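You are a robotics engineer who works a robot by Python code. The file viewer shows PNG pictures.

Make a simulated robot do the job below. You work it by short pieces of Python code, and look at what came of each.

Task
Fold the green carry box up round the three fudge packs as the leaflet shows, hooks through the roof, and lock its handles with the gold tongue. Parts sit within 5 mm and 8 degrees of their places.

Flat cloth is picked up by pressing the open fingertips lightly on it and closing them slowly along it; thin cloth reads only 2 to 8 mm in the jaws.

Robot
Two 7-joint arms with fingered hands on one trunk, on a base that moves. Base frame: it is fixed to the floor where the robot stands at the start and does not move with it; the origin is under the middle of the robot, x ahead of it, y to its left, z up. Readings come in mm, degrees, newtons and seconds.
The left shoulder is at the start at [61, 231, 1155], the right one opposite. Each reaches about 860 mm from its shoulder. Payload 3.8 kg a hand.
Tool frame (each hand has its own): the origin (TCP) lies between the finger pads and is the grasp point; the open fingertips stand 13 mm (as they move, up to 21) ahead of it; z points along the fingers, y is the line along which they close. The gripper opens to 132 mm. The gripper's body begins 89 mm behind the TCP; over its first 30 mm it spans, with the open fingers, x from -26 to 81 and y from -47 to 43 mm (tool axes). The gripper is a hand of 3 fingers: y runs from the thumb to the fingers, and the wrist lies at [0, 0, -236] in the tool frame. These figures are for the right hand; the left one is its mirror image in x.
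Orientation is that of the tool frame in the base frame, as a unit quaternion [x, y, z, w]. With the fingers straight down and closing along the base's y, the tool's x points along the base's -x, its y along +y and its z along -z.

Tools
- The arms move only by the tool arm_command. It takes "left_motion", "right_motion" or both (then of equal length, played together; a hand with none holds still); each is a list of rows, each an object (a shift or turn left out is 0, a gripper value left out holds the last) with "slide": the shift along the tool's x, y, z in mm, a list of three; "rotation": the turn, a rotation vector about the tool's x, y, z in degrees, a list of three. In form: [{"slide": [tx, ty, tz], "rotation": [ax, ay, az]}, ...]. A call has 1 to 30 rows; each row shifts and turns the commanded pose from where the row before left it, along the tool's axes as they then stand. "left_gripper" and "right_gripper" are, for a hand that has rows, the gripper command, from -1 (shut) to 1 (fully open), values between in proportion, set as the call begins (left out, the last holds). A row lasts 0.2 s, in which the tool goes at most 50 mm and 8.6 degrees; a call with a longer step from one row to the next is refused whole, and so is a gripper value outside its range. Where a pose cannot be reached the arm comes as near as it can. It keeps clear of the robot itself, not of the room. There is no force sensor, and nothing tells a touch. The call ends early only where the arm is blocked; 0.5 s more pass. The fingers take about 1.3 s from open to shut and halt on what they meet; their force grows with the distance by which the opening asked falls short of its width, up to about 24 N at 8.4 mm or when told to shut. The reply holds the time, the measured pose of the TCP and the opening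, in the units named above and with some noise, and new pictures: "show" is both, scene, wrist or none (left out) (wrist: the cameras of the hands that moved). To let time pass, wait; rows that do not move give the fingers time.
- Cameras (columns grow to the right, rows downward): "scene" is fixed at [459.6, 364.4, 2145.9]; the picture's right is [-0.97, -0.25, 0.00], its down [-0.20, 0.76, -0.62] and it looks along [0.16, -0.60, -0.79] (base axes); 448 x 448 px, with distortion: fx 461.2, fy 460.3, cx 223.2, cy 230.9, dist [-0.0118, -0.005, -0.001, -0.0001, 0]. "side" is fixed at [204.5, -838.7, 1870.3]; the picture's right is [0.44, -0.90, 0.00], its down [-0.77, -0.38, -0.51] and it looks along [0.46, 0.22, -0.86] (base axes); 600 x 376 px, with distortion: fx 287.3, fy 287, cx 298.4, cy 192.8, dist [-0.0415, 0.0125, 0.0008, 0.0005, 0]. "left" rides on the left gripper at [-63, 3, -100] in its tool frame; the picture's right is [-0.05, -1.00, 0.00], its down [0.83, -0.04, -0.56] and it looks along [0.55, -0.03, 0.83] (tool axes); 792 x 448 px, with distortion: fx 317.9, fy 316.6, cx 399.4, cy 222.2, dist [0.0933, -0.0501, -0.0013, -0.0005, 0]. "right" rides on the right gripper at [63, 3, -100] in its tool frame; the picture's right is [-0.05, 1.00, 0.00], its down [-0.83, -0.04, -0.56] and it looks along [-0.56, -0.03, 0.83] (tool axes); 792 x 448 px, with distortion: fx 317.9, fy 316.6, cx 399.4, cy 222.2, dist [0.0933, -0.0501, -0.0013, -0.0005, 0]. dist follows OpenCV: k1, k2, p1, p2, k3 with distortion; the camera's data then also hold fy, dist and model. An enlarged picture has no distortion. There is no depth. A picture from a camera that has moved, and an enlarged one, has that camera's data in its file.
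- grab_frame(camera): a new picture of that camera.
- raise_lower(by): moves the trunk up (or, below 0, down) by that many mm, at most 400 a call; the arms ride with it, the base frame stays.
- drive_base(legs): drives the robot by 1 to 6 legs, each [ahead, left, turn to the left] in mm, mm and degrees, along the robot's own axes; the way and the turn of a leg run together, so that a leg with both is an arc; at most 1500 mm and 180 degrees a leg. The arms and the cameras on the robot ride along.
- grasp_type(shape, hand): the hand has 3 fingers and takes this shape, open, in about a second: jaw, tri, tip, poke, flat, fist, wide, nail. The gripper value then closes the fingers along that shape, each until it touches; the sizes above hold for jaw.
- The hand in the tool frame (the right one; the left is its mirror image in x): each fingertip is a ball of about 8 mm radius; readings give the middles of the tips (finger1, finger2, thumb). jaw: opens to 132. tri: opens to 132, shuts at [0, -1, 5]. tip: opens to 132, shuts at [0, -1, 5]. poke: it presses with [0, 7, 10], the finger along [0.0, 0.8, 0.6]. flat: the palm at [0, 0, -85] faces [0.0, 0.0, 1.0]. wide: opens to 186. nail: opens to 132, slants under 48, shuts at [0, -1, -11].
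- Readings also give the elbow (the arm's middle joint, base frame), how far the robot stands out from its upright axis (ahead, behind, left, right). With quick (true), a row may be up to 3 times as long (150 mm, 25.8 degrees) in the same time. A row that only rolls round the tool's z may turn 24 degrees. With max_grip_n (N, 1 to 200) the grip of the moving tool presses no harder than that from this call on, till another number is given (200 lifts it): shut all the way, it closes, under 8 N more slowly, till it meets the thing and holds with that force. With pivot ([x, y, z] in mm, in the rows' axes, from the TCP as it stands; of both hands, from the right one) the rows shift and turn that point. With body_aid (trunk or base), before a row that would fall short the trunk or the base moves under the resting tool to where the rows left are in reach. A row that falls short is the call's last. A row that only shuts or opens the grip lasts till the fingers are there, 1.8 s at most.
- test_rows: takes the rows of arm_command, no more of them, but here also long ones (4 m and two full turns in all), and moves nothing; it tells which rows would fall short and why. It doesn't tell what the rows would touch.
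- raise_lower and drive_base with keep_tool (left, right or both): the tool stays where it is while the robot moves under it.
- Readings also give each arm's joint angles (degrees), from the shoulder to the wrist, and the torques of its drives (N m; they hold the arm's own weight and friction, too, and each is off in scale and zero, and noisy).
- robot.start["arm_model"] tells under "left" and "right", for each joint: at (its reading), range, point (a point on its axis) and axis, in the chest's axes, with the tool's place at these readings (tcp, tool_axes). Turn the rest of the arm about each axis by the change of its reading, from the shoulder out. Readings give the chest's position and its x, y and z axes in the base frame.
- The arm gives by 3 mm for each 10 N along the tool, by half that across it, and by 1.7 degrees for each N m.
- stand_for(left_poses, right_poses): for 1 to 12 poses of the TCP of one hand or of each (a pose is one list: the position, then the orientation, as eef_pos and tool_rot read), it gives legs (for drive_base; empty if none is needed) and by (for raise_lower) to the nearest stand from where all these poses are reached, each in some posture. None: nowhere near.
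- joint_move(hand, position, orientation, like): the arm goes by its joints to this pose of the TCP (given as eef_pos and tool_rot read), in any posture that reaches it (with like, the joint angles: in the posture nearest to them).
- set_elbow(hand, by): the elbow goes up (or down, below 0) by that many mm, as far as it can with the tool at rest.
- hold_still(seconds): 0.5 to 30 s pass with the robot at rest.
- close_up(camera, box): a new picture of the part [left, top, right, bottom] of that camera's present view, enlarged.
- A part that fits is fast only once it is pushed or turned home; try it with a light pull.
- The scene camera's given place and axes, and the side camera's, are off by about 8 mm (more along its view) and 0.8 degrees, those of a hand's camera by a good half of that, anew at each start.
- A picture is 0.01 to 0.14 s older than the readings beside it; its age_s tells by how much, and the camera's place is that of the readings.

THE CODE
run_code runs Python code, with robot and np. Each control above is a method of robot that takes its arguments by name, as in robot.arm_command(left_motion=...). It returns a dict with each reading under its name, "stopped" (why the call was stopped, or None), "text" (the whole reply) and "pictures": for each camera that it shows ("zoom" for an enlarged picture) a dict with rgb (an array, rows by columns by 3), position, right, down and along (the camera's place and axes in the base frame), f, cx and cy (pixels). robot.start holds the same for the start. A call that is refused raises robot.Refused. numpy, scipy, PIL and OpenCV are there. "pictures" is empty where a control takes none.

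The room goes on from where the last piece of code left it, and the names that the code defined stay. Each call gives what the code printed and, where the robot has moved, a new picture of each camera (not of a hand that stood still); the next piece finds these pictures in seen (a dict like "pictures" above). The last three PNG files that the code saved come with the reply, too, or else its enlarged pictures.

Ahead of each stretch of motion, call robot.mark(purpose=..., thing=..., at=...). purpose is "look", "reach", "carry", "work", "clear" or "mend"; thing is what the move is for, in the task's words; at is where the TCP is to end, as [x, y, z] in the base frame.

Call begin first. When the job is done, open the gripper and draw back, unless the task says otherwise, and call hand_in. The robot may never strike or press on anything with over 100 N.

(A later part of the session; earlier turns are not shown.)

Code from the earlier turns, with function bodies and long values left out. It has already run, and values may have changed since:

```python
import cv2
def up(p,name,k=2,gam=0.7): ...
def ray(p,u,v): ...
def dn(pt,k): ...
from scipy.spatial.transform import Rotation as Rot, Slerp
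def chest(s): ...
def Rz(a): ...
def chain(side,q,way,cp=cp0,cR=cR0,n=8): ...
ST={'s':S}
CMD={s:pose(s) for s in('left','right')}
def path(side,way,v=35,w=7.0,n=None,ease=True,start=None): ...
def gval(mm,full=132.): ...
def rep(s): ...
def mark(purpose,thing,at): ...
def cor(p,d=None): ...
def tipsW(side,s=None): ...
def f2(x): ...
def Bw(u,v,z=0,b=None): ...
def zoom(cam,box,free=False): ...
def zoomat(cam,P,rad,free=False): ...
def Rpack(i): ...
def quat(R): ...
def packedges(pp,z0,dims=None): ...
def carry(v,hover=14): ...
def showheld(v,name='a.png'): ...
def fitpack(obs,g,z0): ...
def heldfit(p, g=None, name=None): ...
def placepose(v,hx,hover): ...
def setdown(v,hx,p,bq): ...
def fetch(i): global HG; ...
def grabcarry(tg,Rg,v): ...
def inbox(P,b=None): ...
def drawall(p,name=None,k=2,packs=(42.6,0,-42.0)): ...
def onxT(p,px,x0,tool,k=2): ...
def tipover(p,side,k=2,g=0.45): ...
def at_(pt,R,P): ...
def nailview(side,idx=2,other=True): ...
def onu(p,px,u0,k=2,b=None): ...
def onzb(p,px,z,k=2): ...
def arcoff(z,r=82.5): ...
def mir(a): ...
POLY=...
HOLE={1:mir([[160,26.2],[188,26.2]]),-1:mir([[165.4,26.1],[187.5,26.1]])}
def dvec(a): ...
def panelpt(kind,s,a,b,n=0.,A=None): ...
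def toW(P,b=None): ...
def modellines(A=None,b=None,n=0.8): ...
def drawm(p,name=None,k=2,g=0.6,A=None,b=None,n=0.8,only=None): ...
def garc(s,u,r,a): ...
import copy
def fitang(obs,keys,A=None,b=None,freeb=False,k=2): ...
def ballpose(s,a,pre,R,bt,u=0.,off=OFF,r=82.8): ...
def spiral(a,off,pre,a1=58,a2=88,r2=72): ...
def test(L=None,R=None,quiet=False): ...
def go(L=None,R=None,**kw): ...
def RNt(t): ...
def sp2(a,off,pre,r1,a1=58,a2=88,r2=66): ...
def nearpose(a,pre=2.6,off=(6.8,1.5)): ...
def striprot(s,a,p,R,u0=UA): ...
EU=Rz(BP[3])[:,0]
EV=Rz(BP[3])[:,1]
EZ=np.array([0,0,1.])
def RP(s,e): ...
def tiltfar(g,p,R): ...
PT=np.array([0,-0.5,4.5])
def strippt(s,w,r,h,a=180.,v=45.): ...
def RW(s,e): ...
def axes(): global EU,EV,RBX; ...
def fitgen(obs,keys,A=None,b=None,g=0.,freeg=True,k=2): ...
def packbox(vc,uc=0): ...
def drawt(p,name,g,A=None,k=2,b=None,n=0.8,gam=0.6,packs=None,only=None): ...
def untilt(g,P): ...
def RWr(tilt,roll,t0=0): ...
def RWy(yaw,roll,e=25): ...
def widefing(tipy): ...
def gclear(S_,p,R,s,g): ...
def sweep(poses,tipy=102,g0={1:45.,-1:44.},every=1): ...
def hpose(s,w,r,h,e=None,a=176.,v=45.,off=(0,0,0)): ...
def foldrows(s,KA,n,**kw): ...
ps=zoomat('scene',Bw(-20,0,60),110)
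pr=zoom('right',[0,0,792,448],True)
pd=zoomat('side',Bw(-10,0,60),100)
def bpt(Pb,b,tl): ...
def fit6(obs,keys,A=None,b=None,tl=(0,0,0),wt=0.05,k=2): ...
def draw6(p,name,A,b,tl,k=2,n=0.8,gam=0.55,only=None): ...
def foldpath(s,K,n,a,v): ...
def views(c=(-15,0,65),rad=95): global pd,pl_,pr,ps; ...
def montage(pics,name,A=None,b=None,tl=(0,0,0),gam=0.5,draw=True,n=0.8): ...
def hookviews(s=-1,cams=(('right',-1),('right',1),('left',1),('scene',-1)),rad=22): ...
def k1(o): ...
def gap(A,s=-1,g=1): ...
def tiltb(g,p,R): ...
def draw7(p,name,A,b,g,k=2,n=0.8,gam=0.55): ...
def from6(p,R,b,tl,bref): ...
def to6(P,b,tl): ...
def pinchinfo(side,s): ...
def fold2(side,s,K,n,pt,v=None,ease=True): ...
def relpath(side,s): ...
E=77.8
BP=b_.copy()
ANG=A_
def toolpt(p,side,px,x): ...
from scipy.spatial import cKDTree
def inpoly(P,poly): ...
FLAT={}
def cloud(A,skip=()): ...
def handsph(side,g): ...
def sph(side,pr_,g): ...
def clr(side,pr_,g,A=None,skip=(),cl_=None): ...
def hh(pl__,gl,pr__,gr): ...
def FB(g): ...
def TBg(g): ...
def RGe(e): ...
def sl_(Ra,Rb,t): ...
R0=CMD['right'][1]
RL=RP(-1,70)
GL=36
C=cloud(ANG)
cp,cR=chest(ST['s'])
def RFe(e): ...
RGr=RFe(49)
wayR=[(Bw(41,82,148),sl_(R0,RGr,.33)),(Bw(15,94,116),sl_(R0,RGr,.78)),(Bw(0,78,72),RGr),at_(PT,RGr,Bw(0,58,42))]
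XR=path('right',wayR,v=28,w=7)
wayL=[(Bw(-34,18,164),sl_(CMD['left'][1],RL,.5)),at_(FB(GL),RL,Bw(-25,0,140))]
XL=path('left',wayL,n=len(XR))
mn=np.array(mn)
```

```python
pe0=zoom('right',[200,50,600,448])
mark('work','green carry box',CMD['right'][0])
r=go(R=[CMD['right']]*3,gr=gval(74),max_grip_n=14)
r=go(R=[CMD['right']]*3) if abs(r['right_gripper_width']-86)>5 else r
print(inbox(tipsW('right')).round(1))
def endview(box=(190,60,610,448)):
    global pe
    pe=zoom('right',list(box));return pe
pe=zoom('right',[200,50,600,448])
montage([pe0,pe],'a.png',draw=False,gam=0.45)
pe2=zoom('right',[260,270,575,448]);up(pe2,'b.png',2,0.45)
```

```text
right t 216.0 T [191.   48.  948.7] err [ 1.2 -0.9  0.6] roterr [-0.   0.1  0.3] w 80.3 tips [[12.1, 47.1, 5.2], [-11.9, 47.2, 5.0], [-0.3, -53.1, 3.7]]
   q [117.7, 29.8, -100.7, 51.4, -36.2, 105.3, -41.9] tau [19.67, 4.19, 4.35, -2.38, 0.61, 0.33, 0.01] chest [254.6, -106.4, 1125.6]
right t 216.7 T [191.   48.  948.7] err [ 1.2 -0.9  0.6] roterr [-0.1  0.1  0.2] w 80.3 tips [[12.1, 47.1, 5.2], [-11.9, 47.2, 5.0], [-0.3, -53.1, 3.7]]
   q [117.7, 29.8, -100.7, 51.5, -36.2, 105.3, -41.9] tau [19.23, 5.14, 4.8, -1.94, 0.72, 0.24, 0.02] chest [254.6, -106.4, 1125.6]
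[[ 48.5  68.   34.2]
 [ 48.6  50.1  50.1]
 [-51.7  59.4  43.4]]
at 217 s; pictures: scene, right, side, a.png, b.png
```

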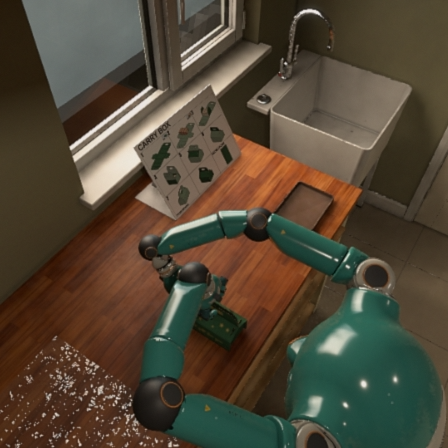

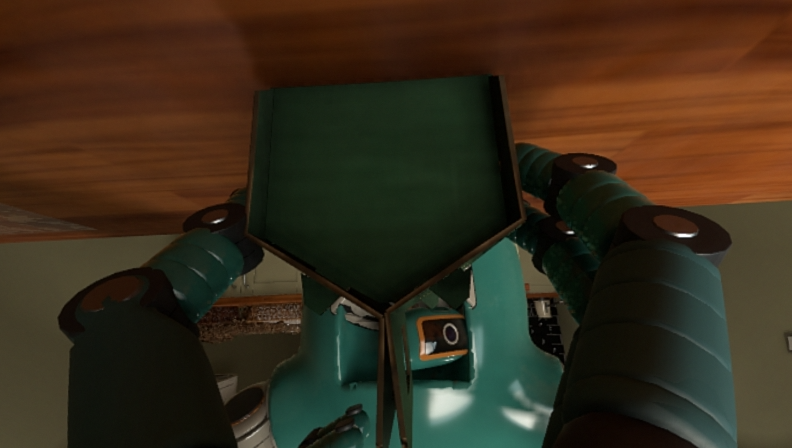

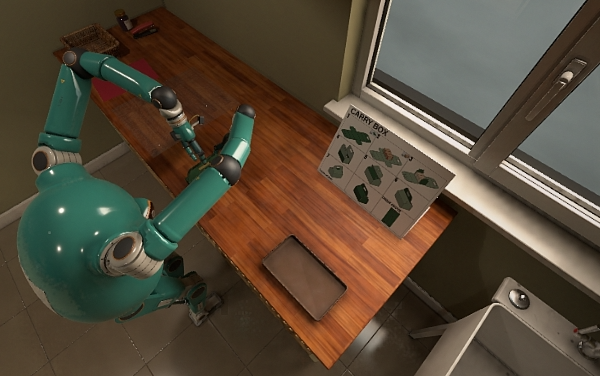

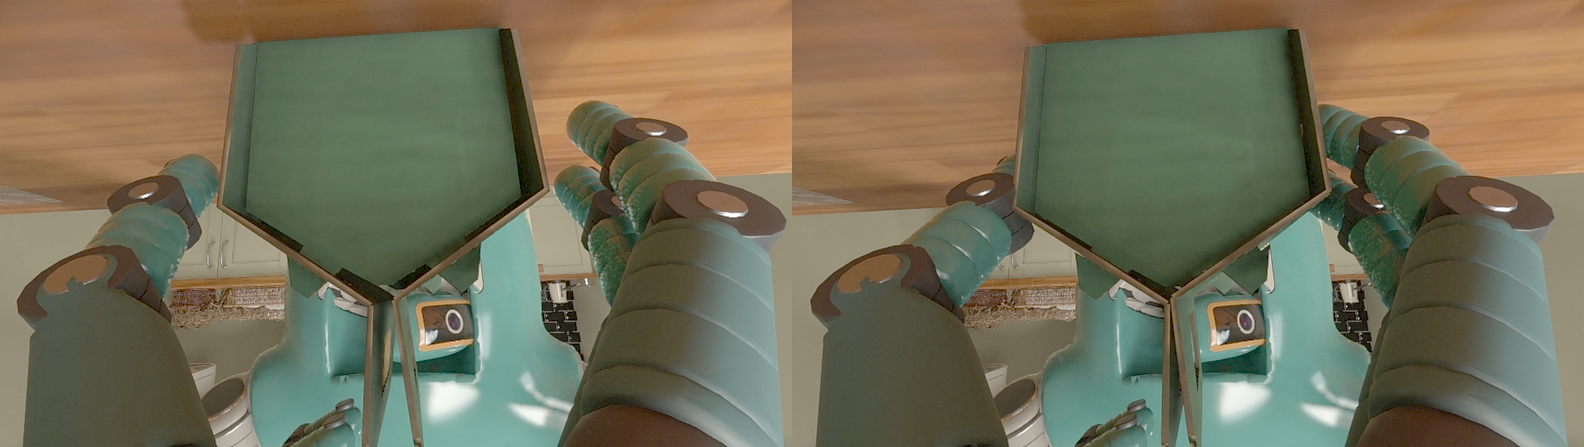

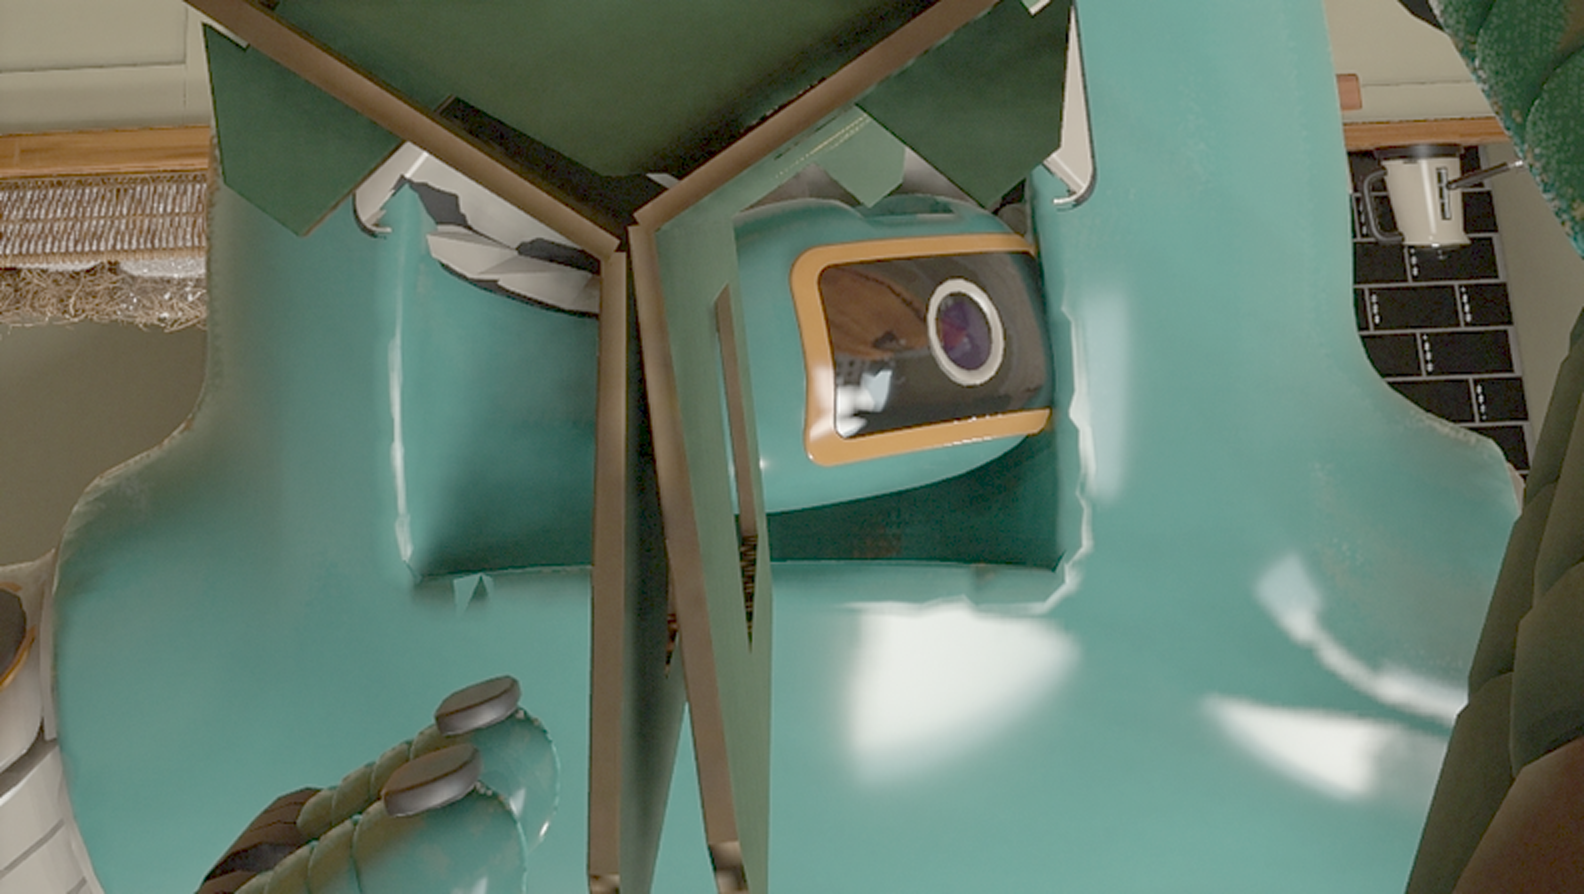

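```python
def uz(p,px,v,k=2):
    o,d=ray(cor(p),*dn(px,k));o=inbox(o);d=d@Rz(BP[3]);return (o+d*(v-o[1])/d[1])[[0,2]]
def ang(a,b): return round(float(np.degrees(np.arctan2(b[0]-a[0],b[1]-a[1]))),1)
a=[uz(pe2,(611,256),E),uz(pe2,(603,880),65.9),uz(pe2,(641,226),E),uz(pe2,(724,845),65.9)]
print(np.round(a,1),'left',ang(a[0],a[1]),'right',ang(a[2],a[3]))
w=[uz(pe,px,E,1) for px in((236,47),(225,208),(509,30),(536,193))];print(np.round(w,1),ang(w[0],w[1]),ang(w[2],w[3]),'roofs',ang(w[1],a[0]),ang(w[3],a[2]))
print('balls',uz(pe2,(497,768),-12),uz(pe2,(455,852),12),inbox(tipsW('left')).round(1))
pl_=zoom('left',[200,0,600,300]);up(pl_,'a.png',2,0.5)
ps=zoomat('scene',Bw(0,-50,85),55);pd=zoomat('side',Bw(0,-50,85),55);montage([ps,pd],'b.png',draw=False,gam=.6)
```

```text
[[ -2.5  86.4]
 [ -5.  121.9]
 [ -0.7  84.8]
 [  2.2 120.3]] left -4.1 right 4.7
[[-44.5   6.1]
 [-43.7  58.8]
 [ 41.8   6.1]
 [ 42.7  58.9]] 0.9 1.0 roofs 56.2 -59.1
balls [-24.06 138.53] [-23.89 138.04] [[-26.3  12.5 139. ]
 [-25.8 -11.5 139.4]
 [ 23.4   1.  158.4]]
at 217 s; pictures: a.png, b.png
```

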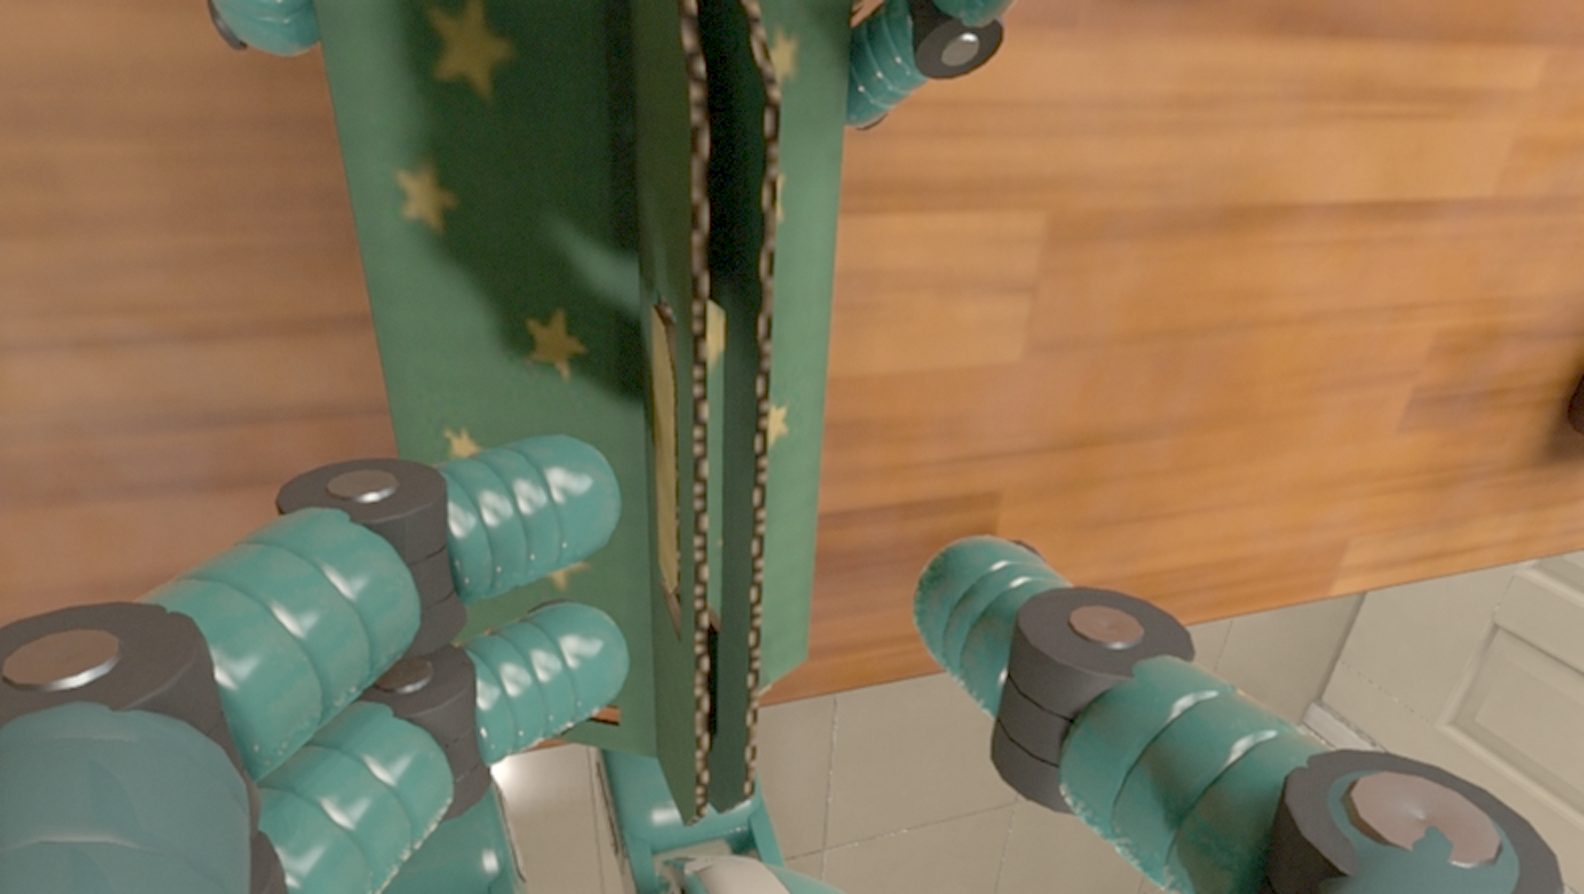

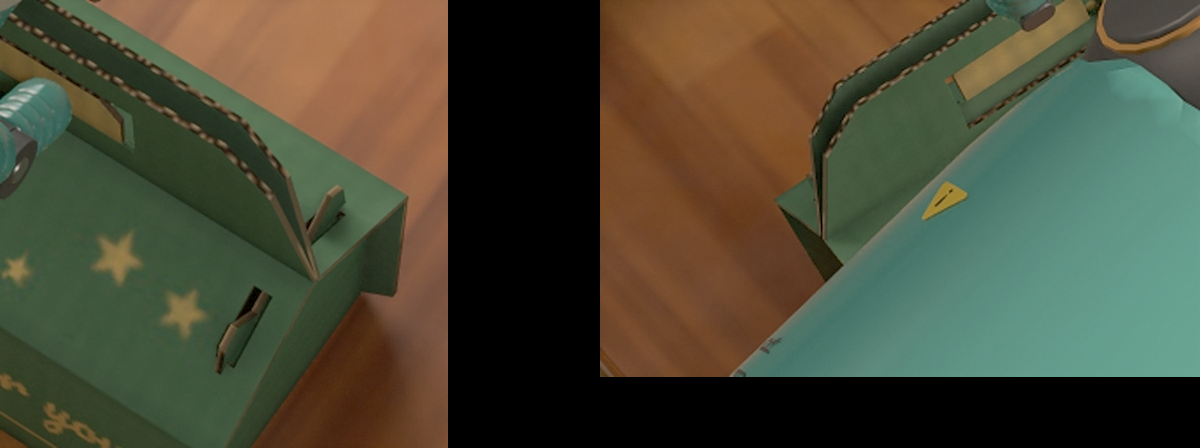

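```python
def atz(p,px,z,k=2):
    o,d=ray(cor(p),*dn(px,k));o=inbox(o);d=d@Rz(BP[3]);return (o+d*(z-o[2])/d[2]).round(1)
for px in((699,70),(700,300),(700,480),(700,700),(702,815),(773,100),(766,300),(760,480),(754,700),(749,795)): print(px,atz(pl_,px,132.5))
print('hole top corners',atz(pl_,(675,312),120.5),atz(pl_,(680,638),120.5),'hole bottom far',atz(pl_,(658,298),99.5))
print('ridge near',atz(pl_,(655,757),87))
o=[(pl_,(699,70),'handle',-1,199.6,52,0),(pl_,(702,815),'handle',-1,199.6,-52,0),(pl_,(773,100),'handle',1,199.6,52,0),(pl_,(749,795),'handle',1,199.6,-52,0),(pl_,(655,757),'roof',-1,153,-E,-.8),(pl_,(808,658),'roof',1,103.3,-E,-.8)]
A1=copy.deepcopy(ANG);A1['w']={1:89.5,-1:90.5};A1['r']={1:149,-1:146.2};A1['h']={1:85.3,-1:85.9}
_,bl,tl_=fit6(o,[],A1,wt=1)
oe=[(pe2,(611,256),'roof',-1,153,E,0),(pe2,(603,880),'handle',-1,187.4,65.9,0),(pe2,(641,226),'roof',1,153,E,0),(pe2,(724,845),'handle',1,187.4,65.9,0)]+k1([(pe,(225,208),'roof',-1,103.3,E,0),(pe,(536,193),'roof',1,103.3,E,0)])
os_=k1([(ps,(316,280),'roof',-1,153,-E,0),(ps,(407,197),'roof',1,103.3,-E,0),(ps,(272,191),'handle',-1,187.4,-65.9,0),(ps,(289,178),'handle',1,187.4,-65.9,0),(pd,(179,202),'roof',-1,103.3,-E,0),(pd,(223,236),'roof',1,153,-E,0),(pd,(225,153),'handle',1,187.4,-65.9,0),(pd,(213,135),'handle',-1,187.4,-65.9,0)])
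A2,b2,t2=fit6(o+oe+os_,[('r',1),('r',-1),('h',1),('h',-1),('w',1),('w',-1)],A1,wt=1)
print([panelpt('handle',s,[153,199.6],0.,0,A2)[:,[0,2]].round(1).tolist() for s in(-1,1)])
```

```text
(699, 70) [ -6.4  55.6 132.5]
(700, 300) [ -6.2  32.1 132.5]
(700, 480) [ -6.2   9.  132.5]
(700, 700) [ -6.1 -27.2 132.5]
(702, 815) [ -5.7 -51.2 132.5]
(773, 100) [  2.   53.  132.5]
(766, 300) [  2.1  31.8 132.5]
(760, 480) [  2.2   8.2 132.5]
(754, 700) [  2.7 -29.  132.5]
(749, 795) [  2.5 -48.9 132.5]
hole top corners [ -6.2  27.6 120.5] [ -6.1 -23.4 120.5] hole bottom far [-3.5 24.1 99.5]
ridge near [ -3.3 -75.7  87. ]
{} db [-1.5  3.1] 0.25 tilt [ 0.13 -0.37  0.09]
res [1.2 0.4 2.1 0.6 1.  0.7]
{('r', 1): 148.4, ('r', -1): 146.1, ('h', 1): 86.0, ('h', -1): 85.5, ('w', 1): 99.8, ('w', -1): 79.6} db [10.5  1.4] 0.12 tilt [-0.13 -0.25 -0.01]
res [2.4 0.3 0.9 0.6 1.4 0.7 0.4 0.4 0.3 0.6 0.4 0.1 1.6 1.4 1.7 1.7 0.4 1.1 0.4 0.9]
[[[-12.1, 86.9], [-15.7, 133.4]], [[-10.4, 85.3], [-7.2, 131.8]]]
at 217 s; pictures: none, as the robot has not moved
```

```python
CR_=np.array([-1.1,85.2]);CL_=np.array([-2.9,86.8]);V0=2.
def ballR(th,L,r=8.8):  # ball on the right face, handles tilted th to the left
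    t=np.radians(th);q=CR_+L*np.array([-np.sin(t),np.cos(t)])+r*np.array([np.cos(t),np.sin(t)]);return Bw(q[0],V0,q[1])
def ballL(th,L,r=8.8):
    t=np.radians(th);q=CL_+L*np.array([np.sin(t),np.cos(t)])+r*np.array([-np.cos(t),np.sin(t)]);return Bw(q[0],V0,q[1])
T_=TBg(GL);F_=FB(GL)
w1=[at_(T_,RL,Bw(21,V0,140)),at_(T_,RL,Bw(16,V0,130))]
arc=[at_(T_,RL,ballR(th,43.3-(th+5)*0.122)) for th in(-5,4,13,22,30,37,43,47,50)]
X=path('left',w1,n=3,ease=False)+arc
for x,th in zip(X,[-5]*3+[-5,4,13,22,30,37,43,47,50]):
    A=copy.deepcopy(A1);A['h']={1:90+th,-1:min(86,90-th)}
    print(th,inbox(x[0]+x[1]@T_).round(1),inbox(x[0]+x[1]@F_).round(1),hh(x,GL,CMD['right'],84))
mark('work','handles of the carry box',X[-1][0])
r=go(L=X)
print(inbox(tipsW('left')).round(1),inbox(tipsW('right')).round(1));rep('right')
pe2=zoom('right',[220,250,570,448]);up(pe2,'a.png',2,0.45)
```

```text
-5 [ 23.1   1.2 148.8] [-26.3   1.2 129.8] (75.2, 'cam', 'palm')
-5 [ 20.7   2.1 139.1] [-28.7   2.1 120. ] (70.0, 'cam', 'palm')
-5 [ 16.   2. 130.] [-33.5   2.  110.9] (63.5, 'f_dist', 't_mid')
-5 [ 11.4   2.  127.6] [-38.    2.  108.5] (61.1, 'f_dist', 't_mid')
4 [  4.7   2.  127.9] [-44.7   2.  108.8] (60.4, 'f_dist', 't_mid')
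13 [ -1.8   2.  127.2] [-51.2   2.  108.2] (59.7, 'f_dist', 't_mid')
22 [ -7.9   2.  125.6] [-57.4   2.  106.5] (58.8, 'f_dist', 't_mid')
30 [-13.    2.  123.4] [-62.5   2.  104.3] (58.1, 'f_dist', 't_mid')
37 [-17.   2. 121.] [-66.5   2.  101.9] (57.4, 'f_dist', 't_mid')
43 [-20.2   2.  118.6] [-69.7   2.   99.5] (56.7, 'f_dist', 't_mid')
47 [-22.1   2.  116.8] [-71.6   2.   97.8] (56.3, 'f_dist', 't_mid')
50 [-23.5   2.  115.5] [-72.9   2.   96.4] (56.0, 'f_dist', 't_dist')
left t 219.4 T [ 132.3  100.7 1012.2] err [ 0.4 -0.3 -0.5] roterr [-0.3  0.1  0.3] w 36.9 tips [[-12.1, 26.4, 5.0], [11.9, 25.9, 4.8], [-0.3, -26.9, 3.9]]
   q [138.0, 59.8, -102.6, 113.1, -54.1, 54.7, -26.2] tau [10.79, 4.28, 3.6, -2.46, -0.22, 0.32, 0.03] chest [254.3, -106.4, 1126.0]
[[-73.   14.3  95.7]
 [-72.5  -9.7  96. ]
 [-23.3   2.8 115.2]] [[ 47.4  68.   34.7]
 [ 48.5  49.8  50. ]
 [-51.9  59.4  43.4]]
right t 219.4 T [190.8  48.1 948.7] err [ 1.1 -0.8  0.6] roterr [0. 0. 0.] w 79.1 tips [[11.9, 46.2, 4.6], [-11.9, 47.2, 5.0], [-0.3, -53.1, 3.7]]
   q [117.6, 29.8, -100.7, 51.4, -36.1, 105.2, -41.8] tau [19.2, 5.39, 4.22, -2.04, 0.37, 0.55, -0.06] chest [254.3, -106.4, 1126.0]
at 220 s; pictures: scene, left, side, a.png
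```

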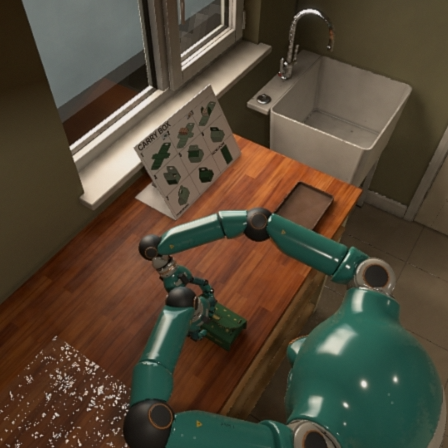

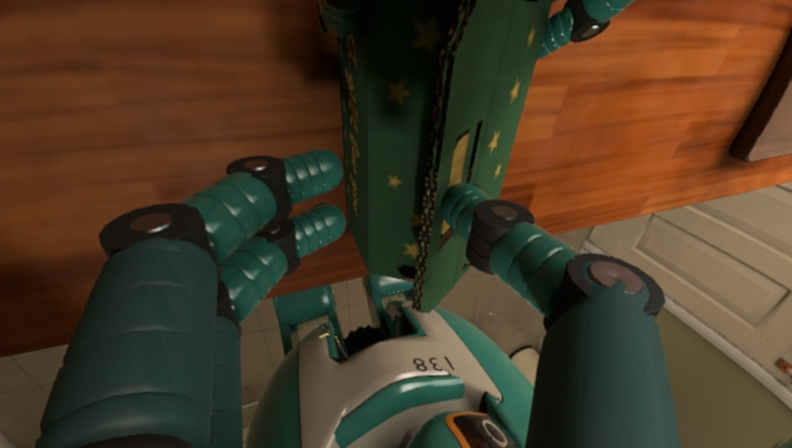

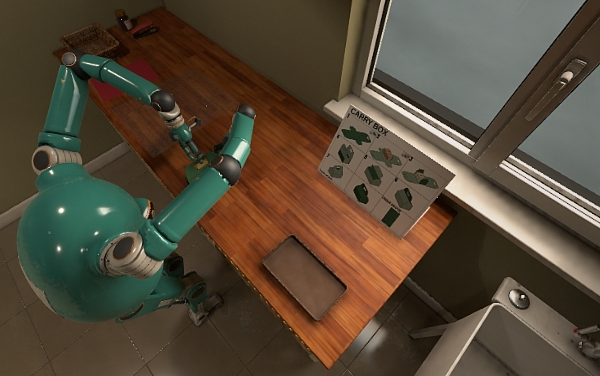

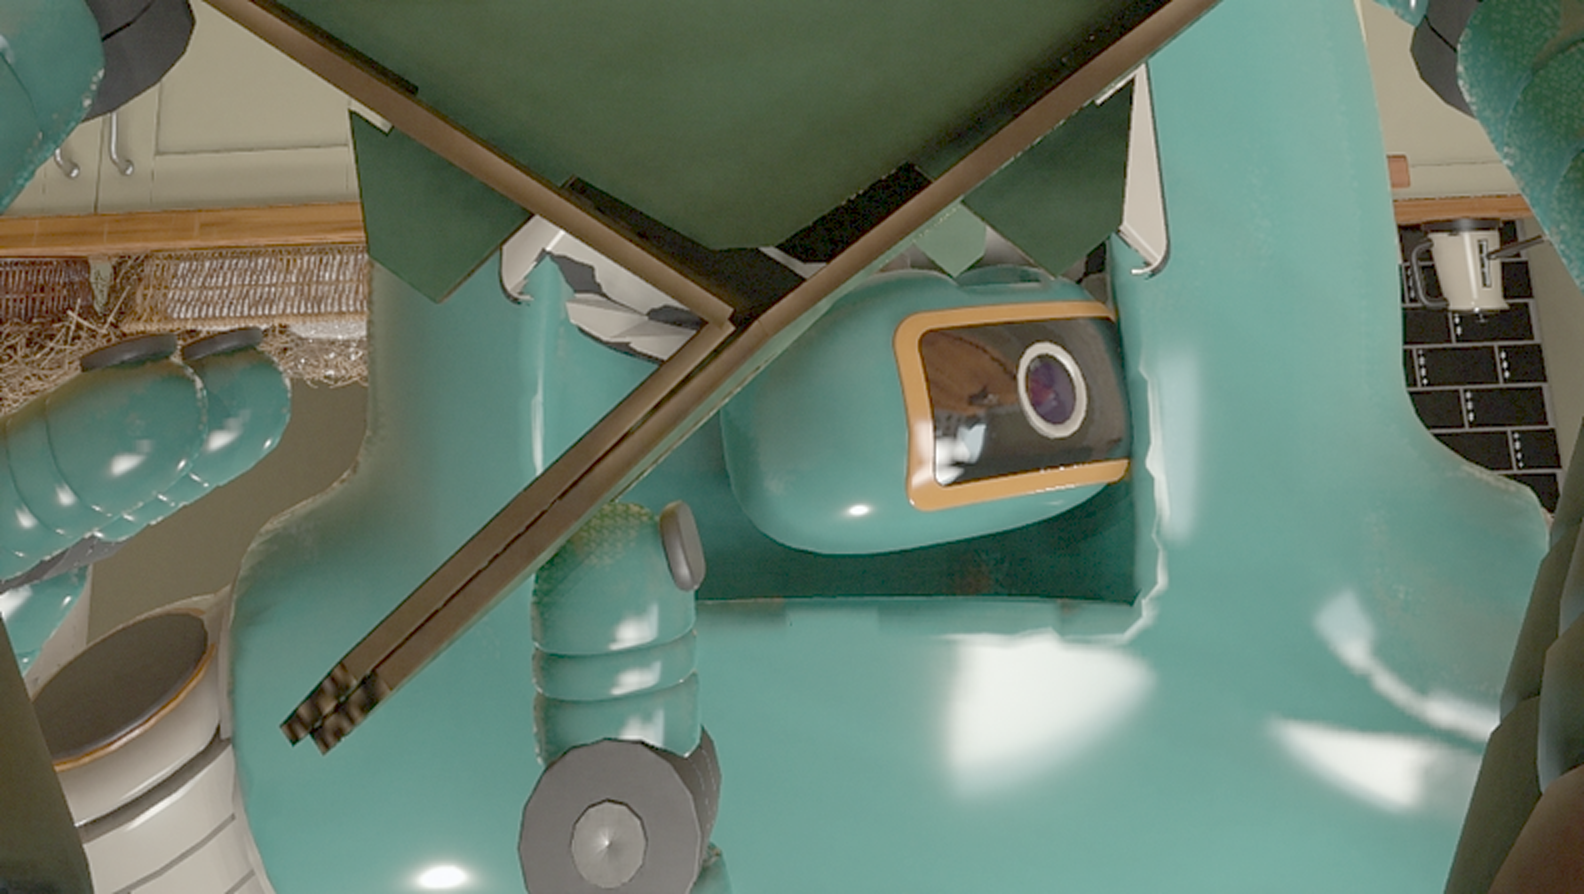

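```python
a=[uz(pe2,(722,320),E),uz(pe2,(348,670),65.9),uz(pe2,(762,322),E),uz(pe2,(378,686),65.9)]
print(np.round(a,1),'left',ang(a[0],a[1]),'right',ang(a[2],a[3]),'roofs',ang(uz(pe2,(245,0),E),a[0]),ang(uz(pe2,(1198,0),E),a[2]),'ball',uz(pe2,(617,583),V0))
back=[at_(T_,RL,ballR(th,43.3-(th+5)*0.122-0.5*(50-th)/50)) for th in(46,38,28,17,6)]+[at_(T_,RL,Bw(14,V0,129)),at_(T_,RL,Bw(22,V0,134))]
r=go(L=back)
print(inbox(tipsW('left')).round(1))
pe2=zoom('right',[220,250,570,448]);up(pe2,'a.png',2,0.45)
```

```text
[[ -3.1  86.4]
 [-30.5 108.6]
 [ -0.6  86.6]
 [-28.4 109.6]] left -51.0 right -50.5 roofs 55.3 -56.9 ball [-22.98 115.21]
left t 221.3 T [ 131.5   56.  1029.3] err [ 0.6  0.4 -1.9] roterr [-0.1  0.1  0.3] w 35.5 tips [[-12.1, 26.4, 5.0], [11.9, 25.9, 4.8], [-0.3, -26.9, 3.9]]
   q [139.6, 52.8, -100.7, 108.6, -52.2, 55.1, -22.8] tau [13.0, 4.31, 4.76, -3.08, 0.14, -0.5, -0.02] chest [253.7, -106.1, 1130.3]
[[-28.3  14.6 112.8]
 [-27.8  -9.4 113.2]
 [ 21.4   3.1 132.2]]
at 221 s; pictures: scene, left, side, a.png
```

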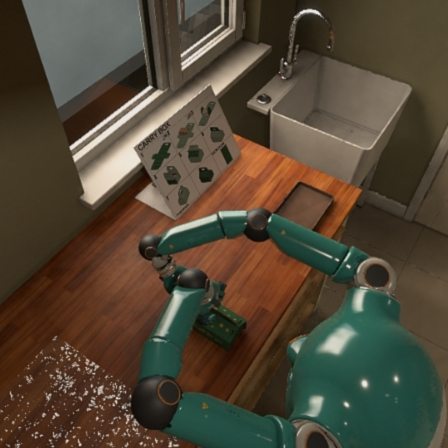

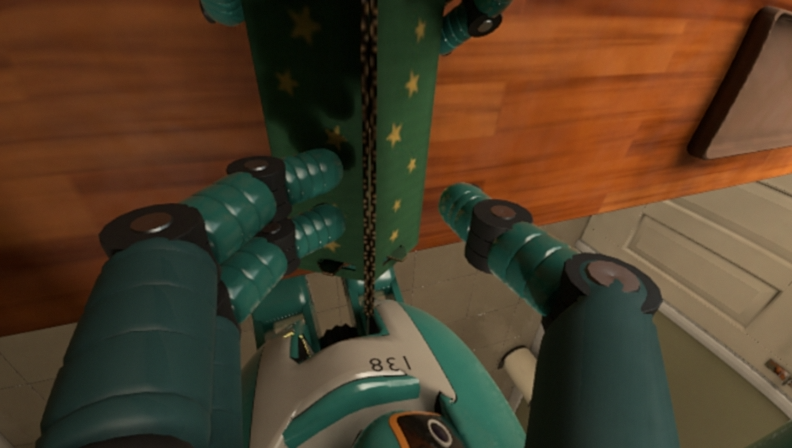

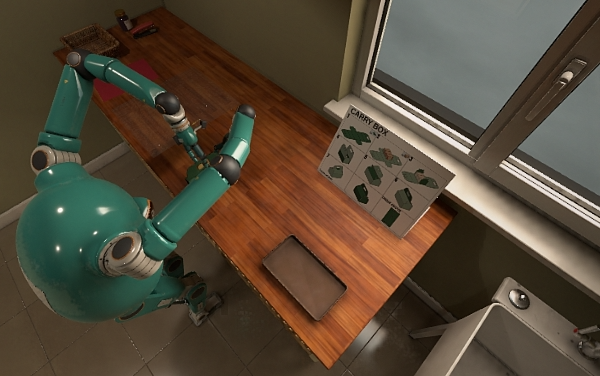

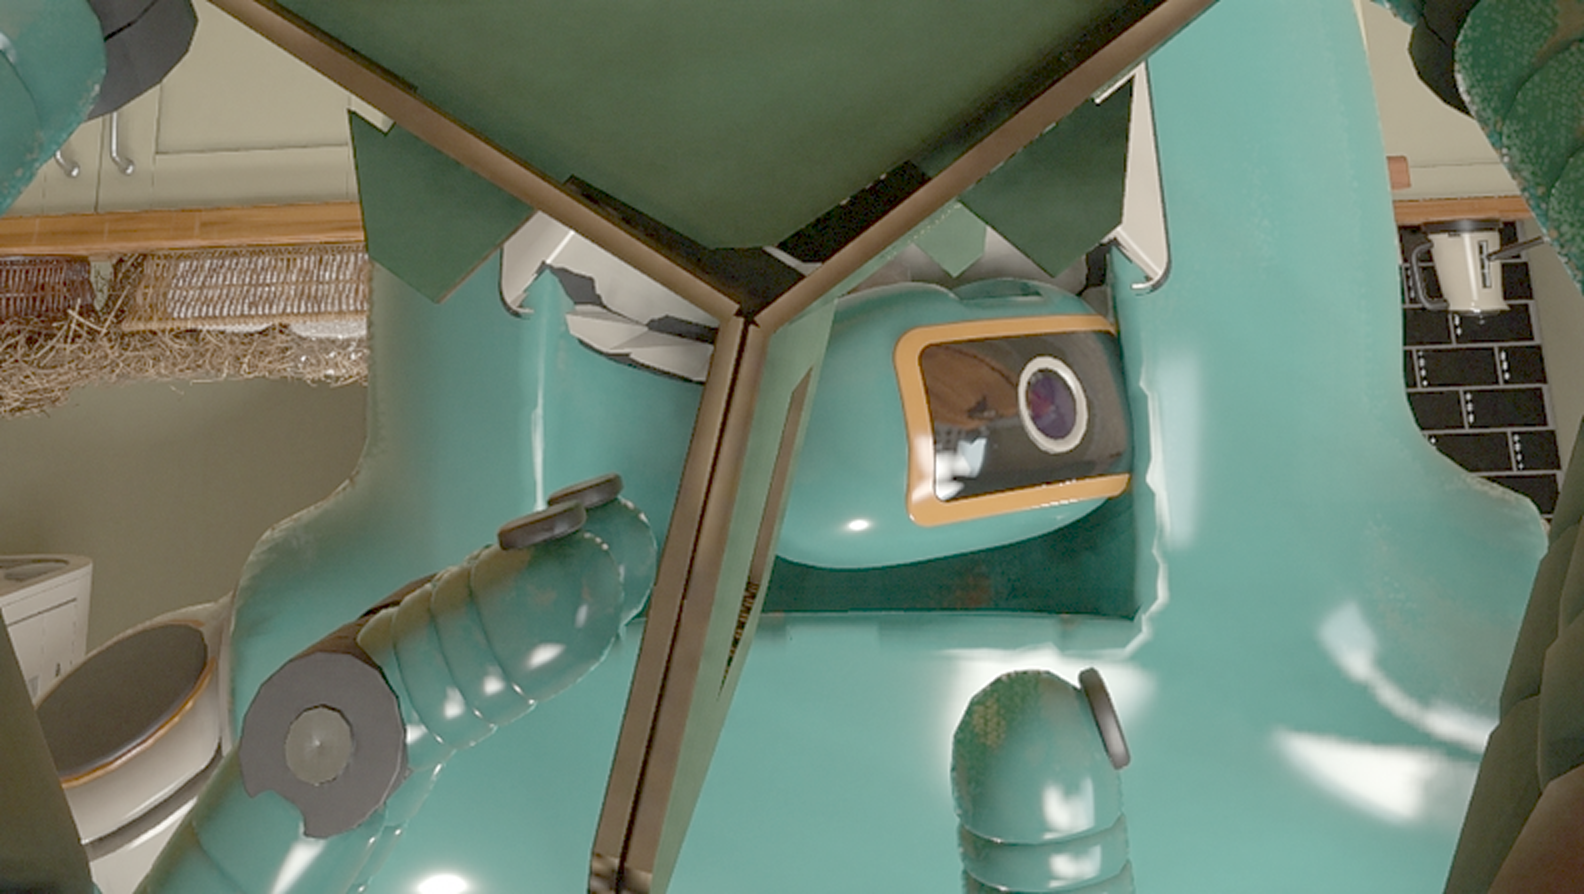

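```python
a=[uz(pe2,(731,318),E),uz(pe2,(605,855),65.9),uz(pe2,(760,327),E),uz(pe2,(641,862),65.9)]
print(np.round(a,1),'left',ang(a[0],a[1]),'right',ang(a[2],a[3]),'roofs',ang(uz(pe2,(245,0),E),a[0]),ang(uz(pe2,(1196,0),E),a[2]),'ball',uz(pe2,(1036,756),3),uz(pe2,(535,612),14.6),'DIP',uz(pe2,(320,744),24))
print('nail f',uz(pe2,(583,505),14.6),uz(pe2,(500,535),14.6),'nail t',uz(pe2,(1090,668),3),uz(pe2,(1130,762),3))
```

```text
[[ -2.6  86.3]
 [-13.  120.3]
 [ -0.8  86.9]
 [-10.6 120.8]] left -17.0 right -16.2 roofs 56.0 -56.5 ball [ 20.97 133.1 ] [-29.25 115.44] DIP [-47.33 124.25]
nail f [-24.38 105.58] [-32.93 108.14] nail t [ 27.32 124.99] [ 30.66 133.93]
at 221 s; pictures: none, as the robot has not moved
```

```python
CL_=np.array([-2.7,86.6])
pre=[at_(F_,RL,Bw(-29,V0,120)),at_(F_,RL,Bw(-26.5,V0,125))]
ths=(-15,-6,4,14,23,29,32.5,34)
arc=[at_(F_,RL,ballL(th,44-(th+17)*0.07,8.8+max(0,th-28)*0.05)) for th in ths]
X=pre+arc
print([hh(x,GL,CMD['right'],84) for x in X[-2:]])
mark('work','handles of the carry box',X[-1][0])
r=go(L=X)
print(inbox(tipsW('left')).round(1),inbox(ballL(34,40.4,9.1)).round(1))
pe2=zoom('right',[220,250,570,448]);up(pe2,'a.png',2,0.45)
```

```text
[(68.9, 'f_dist', 'f_mid'), (68.3, 'f_dist', 'f_mid')]
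left t 223.6 T [ 129.5   17.8 1042. ] err [-0.5  2.1  0.5] roterr [-0.   0.1  0.4] w 35.5 tips [[-12.1, 26.4, 5.0], [11.9, 25.9, 4.8], [-0.3, -26.9, 3.9]]
   q [140.6, 46.7, -98.6, 104.1, -51.2, 55.8, -20.0] tau [12.47, 3.95, 4.86, -3.21, 0.28, -1.14, 0.02] chest [253.7, -105.8, 1130.4]
[[  9.8  13.4 125.5]
 [ 10.4 -10.6 125.9]
 [ 59.6   2.  144.8]] [ 12.3   2.  125.2]
at 224 s; pictures: scene, left, side, a.png
```

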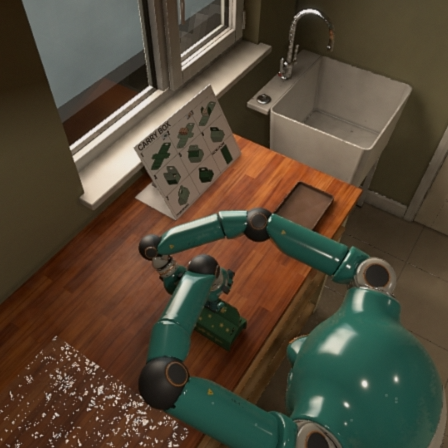

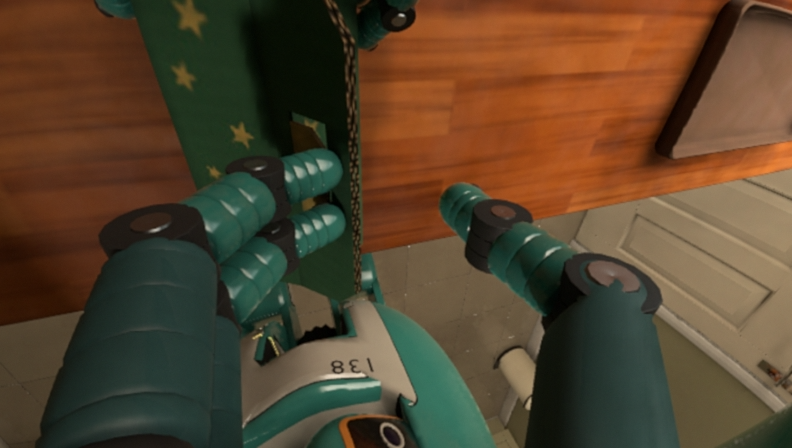

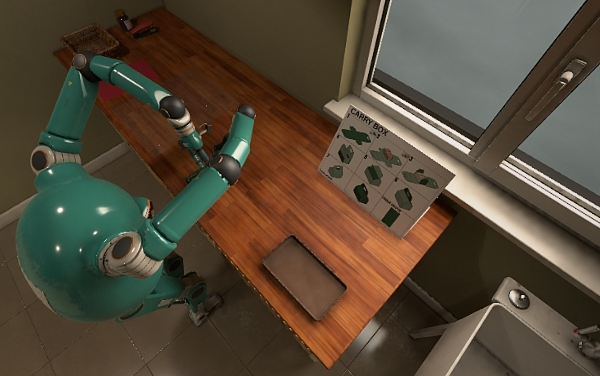

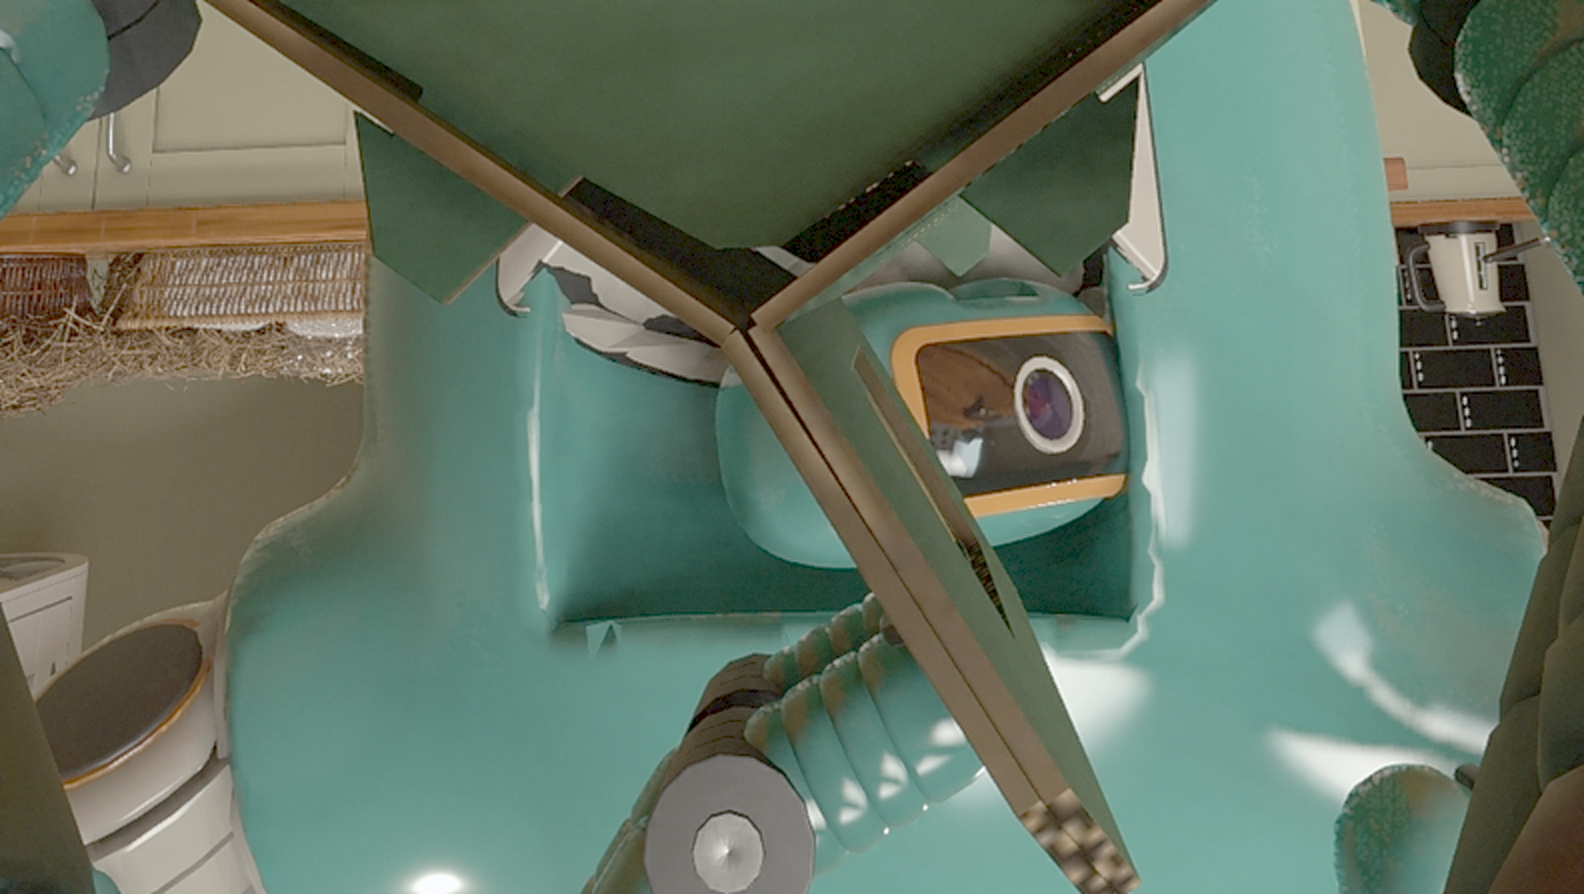

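```python
a=[uz(pe2,(732,338),E),uz(pe2,(1031,810),65.9),uz(pe2,(765,324),E),uz(pe2,(1058,795),65.9)]
print(np.round(a,1),'left',ang(a[0],a[1]),'right',ang(a[2],a[3]),'roofs',ang(uz(pe2,(230,0),E),a[0]),ang(uz(pe2,(1194,0),E),a[2]))
```

```text
[[ -2.5  87.7]
 [ 15.5 118.5]
 [ -0.3  87. ]
 [ 17.3 117.7]] left 30.3 right 29.9 roofs 55.6 -56.1
at 224 s; pictures: none, as the robot has not moved
```

```python
p0=CMD['left'][0]+CMD['left'][1]@F_
p1=p0+2.8*(np.cos(np.radians(33))*EU-np.sin(np.radians(33))*EZ)
r=go(L=[at_(F_,RL,p1)])
pe3=zoom('right',[220,250,570,448]);up(pe3,'b.png',2,0.45)
RK=RP(-1,62)
back=[at_(F_,RL,ballL(th,44-(th+17)*0.07)) for th in(31,22,11)]+[at_(F_,sl_(RL,RK,.2),Bw(-13,V0,128)),at_(F_,sl_(RL,RK,.6),Bw(-19,V0,121)),at_(F_,RK,Bw(-18,V0,114))]
r=go(L=back)
print(inbox(tipsW('left')).round(1))
pe2=zoom('right',[220,250,570,448]);up(pe2,'a.png',2,0.45)
pl_=zoom('left',[250,70,500,260]);up(pl_,'c.png',2,0.5)
```

```text
left t 224.2 T [ 130.5   14.8 1039.7] err [ 0.5  1.4 -0.3] roterr [-0.   0.2  0.3] w 36.7 tips [[-12.1, 26.4, 5.0], [11.9, 25.9, 4.8], [-0.3, -26.9, 3.9]]
   q [140.5, 46.2, -98.6, 103.8, -51.3, 55.8, -19.9] tau [12.72, 4.98, 5.09, -3.89, 0.12, -1.43, 0.05] chest [253.6, -105.8, 1130.3]
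left t 225.9 T [ 130.4   49.1 1031.4] err [-0.4  1.  -1.9] roterr [ 0.  -0.2  0.1] w 35.7 tips [[-12.1, 26.4, 5.0], [11.9, 25.9, 4.8], [-0.3, -26.9, 3.9]]
   q [137.4, 56.9, -99.0, 111.7, -51.4, 48.9, -25.1] tau [11.86, 3.57, 4.52, -3.06, 0.12, -0.75, -0.01] chest [254.0, -106.0, 1126.2]
[[-19.3  13.8 111.9]
 [-19.  -10.2 112.3]
 [ 27.3   1.9 137.9]]
at 226 s; pictures: scene, left, side, b.png, a.png, c.png
```

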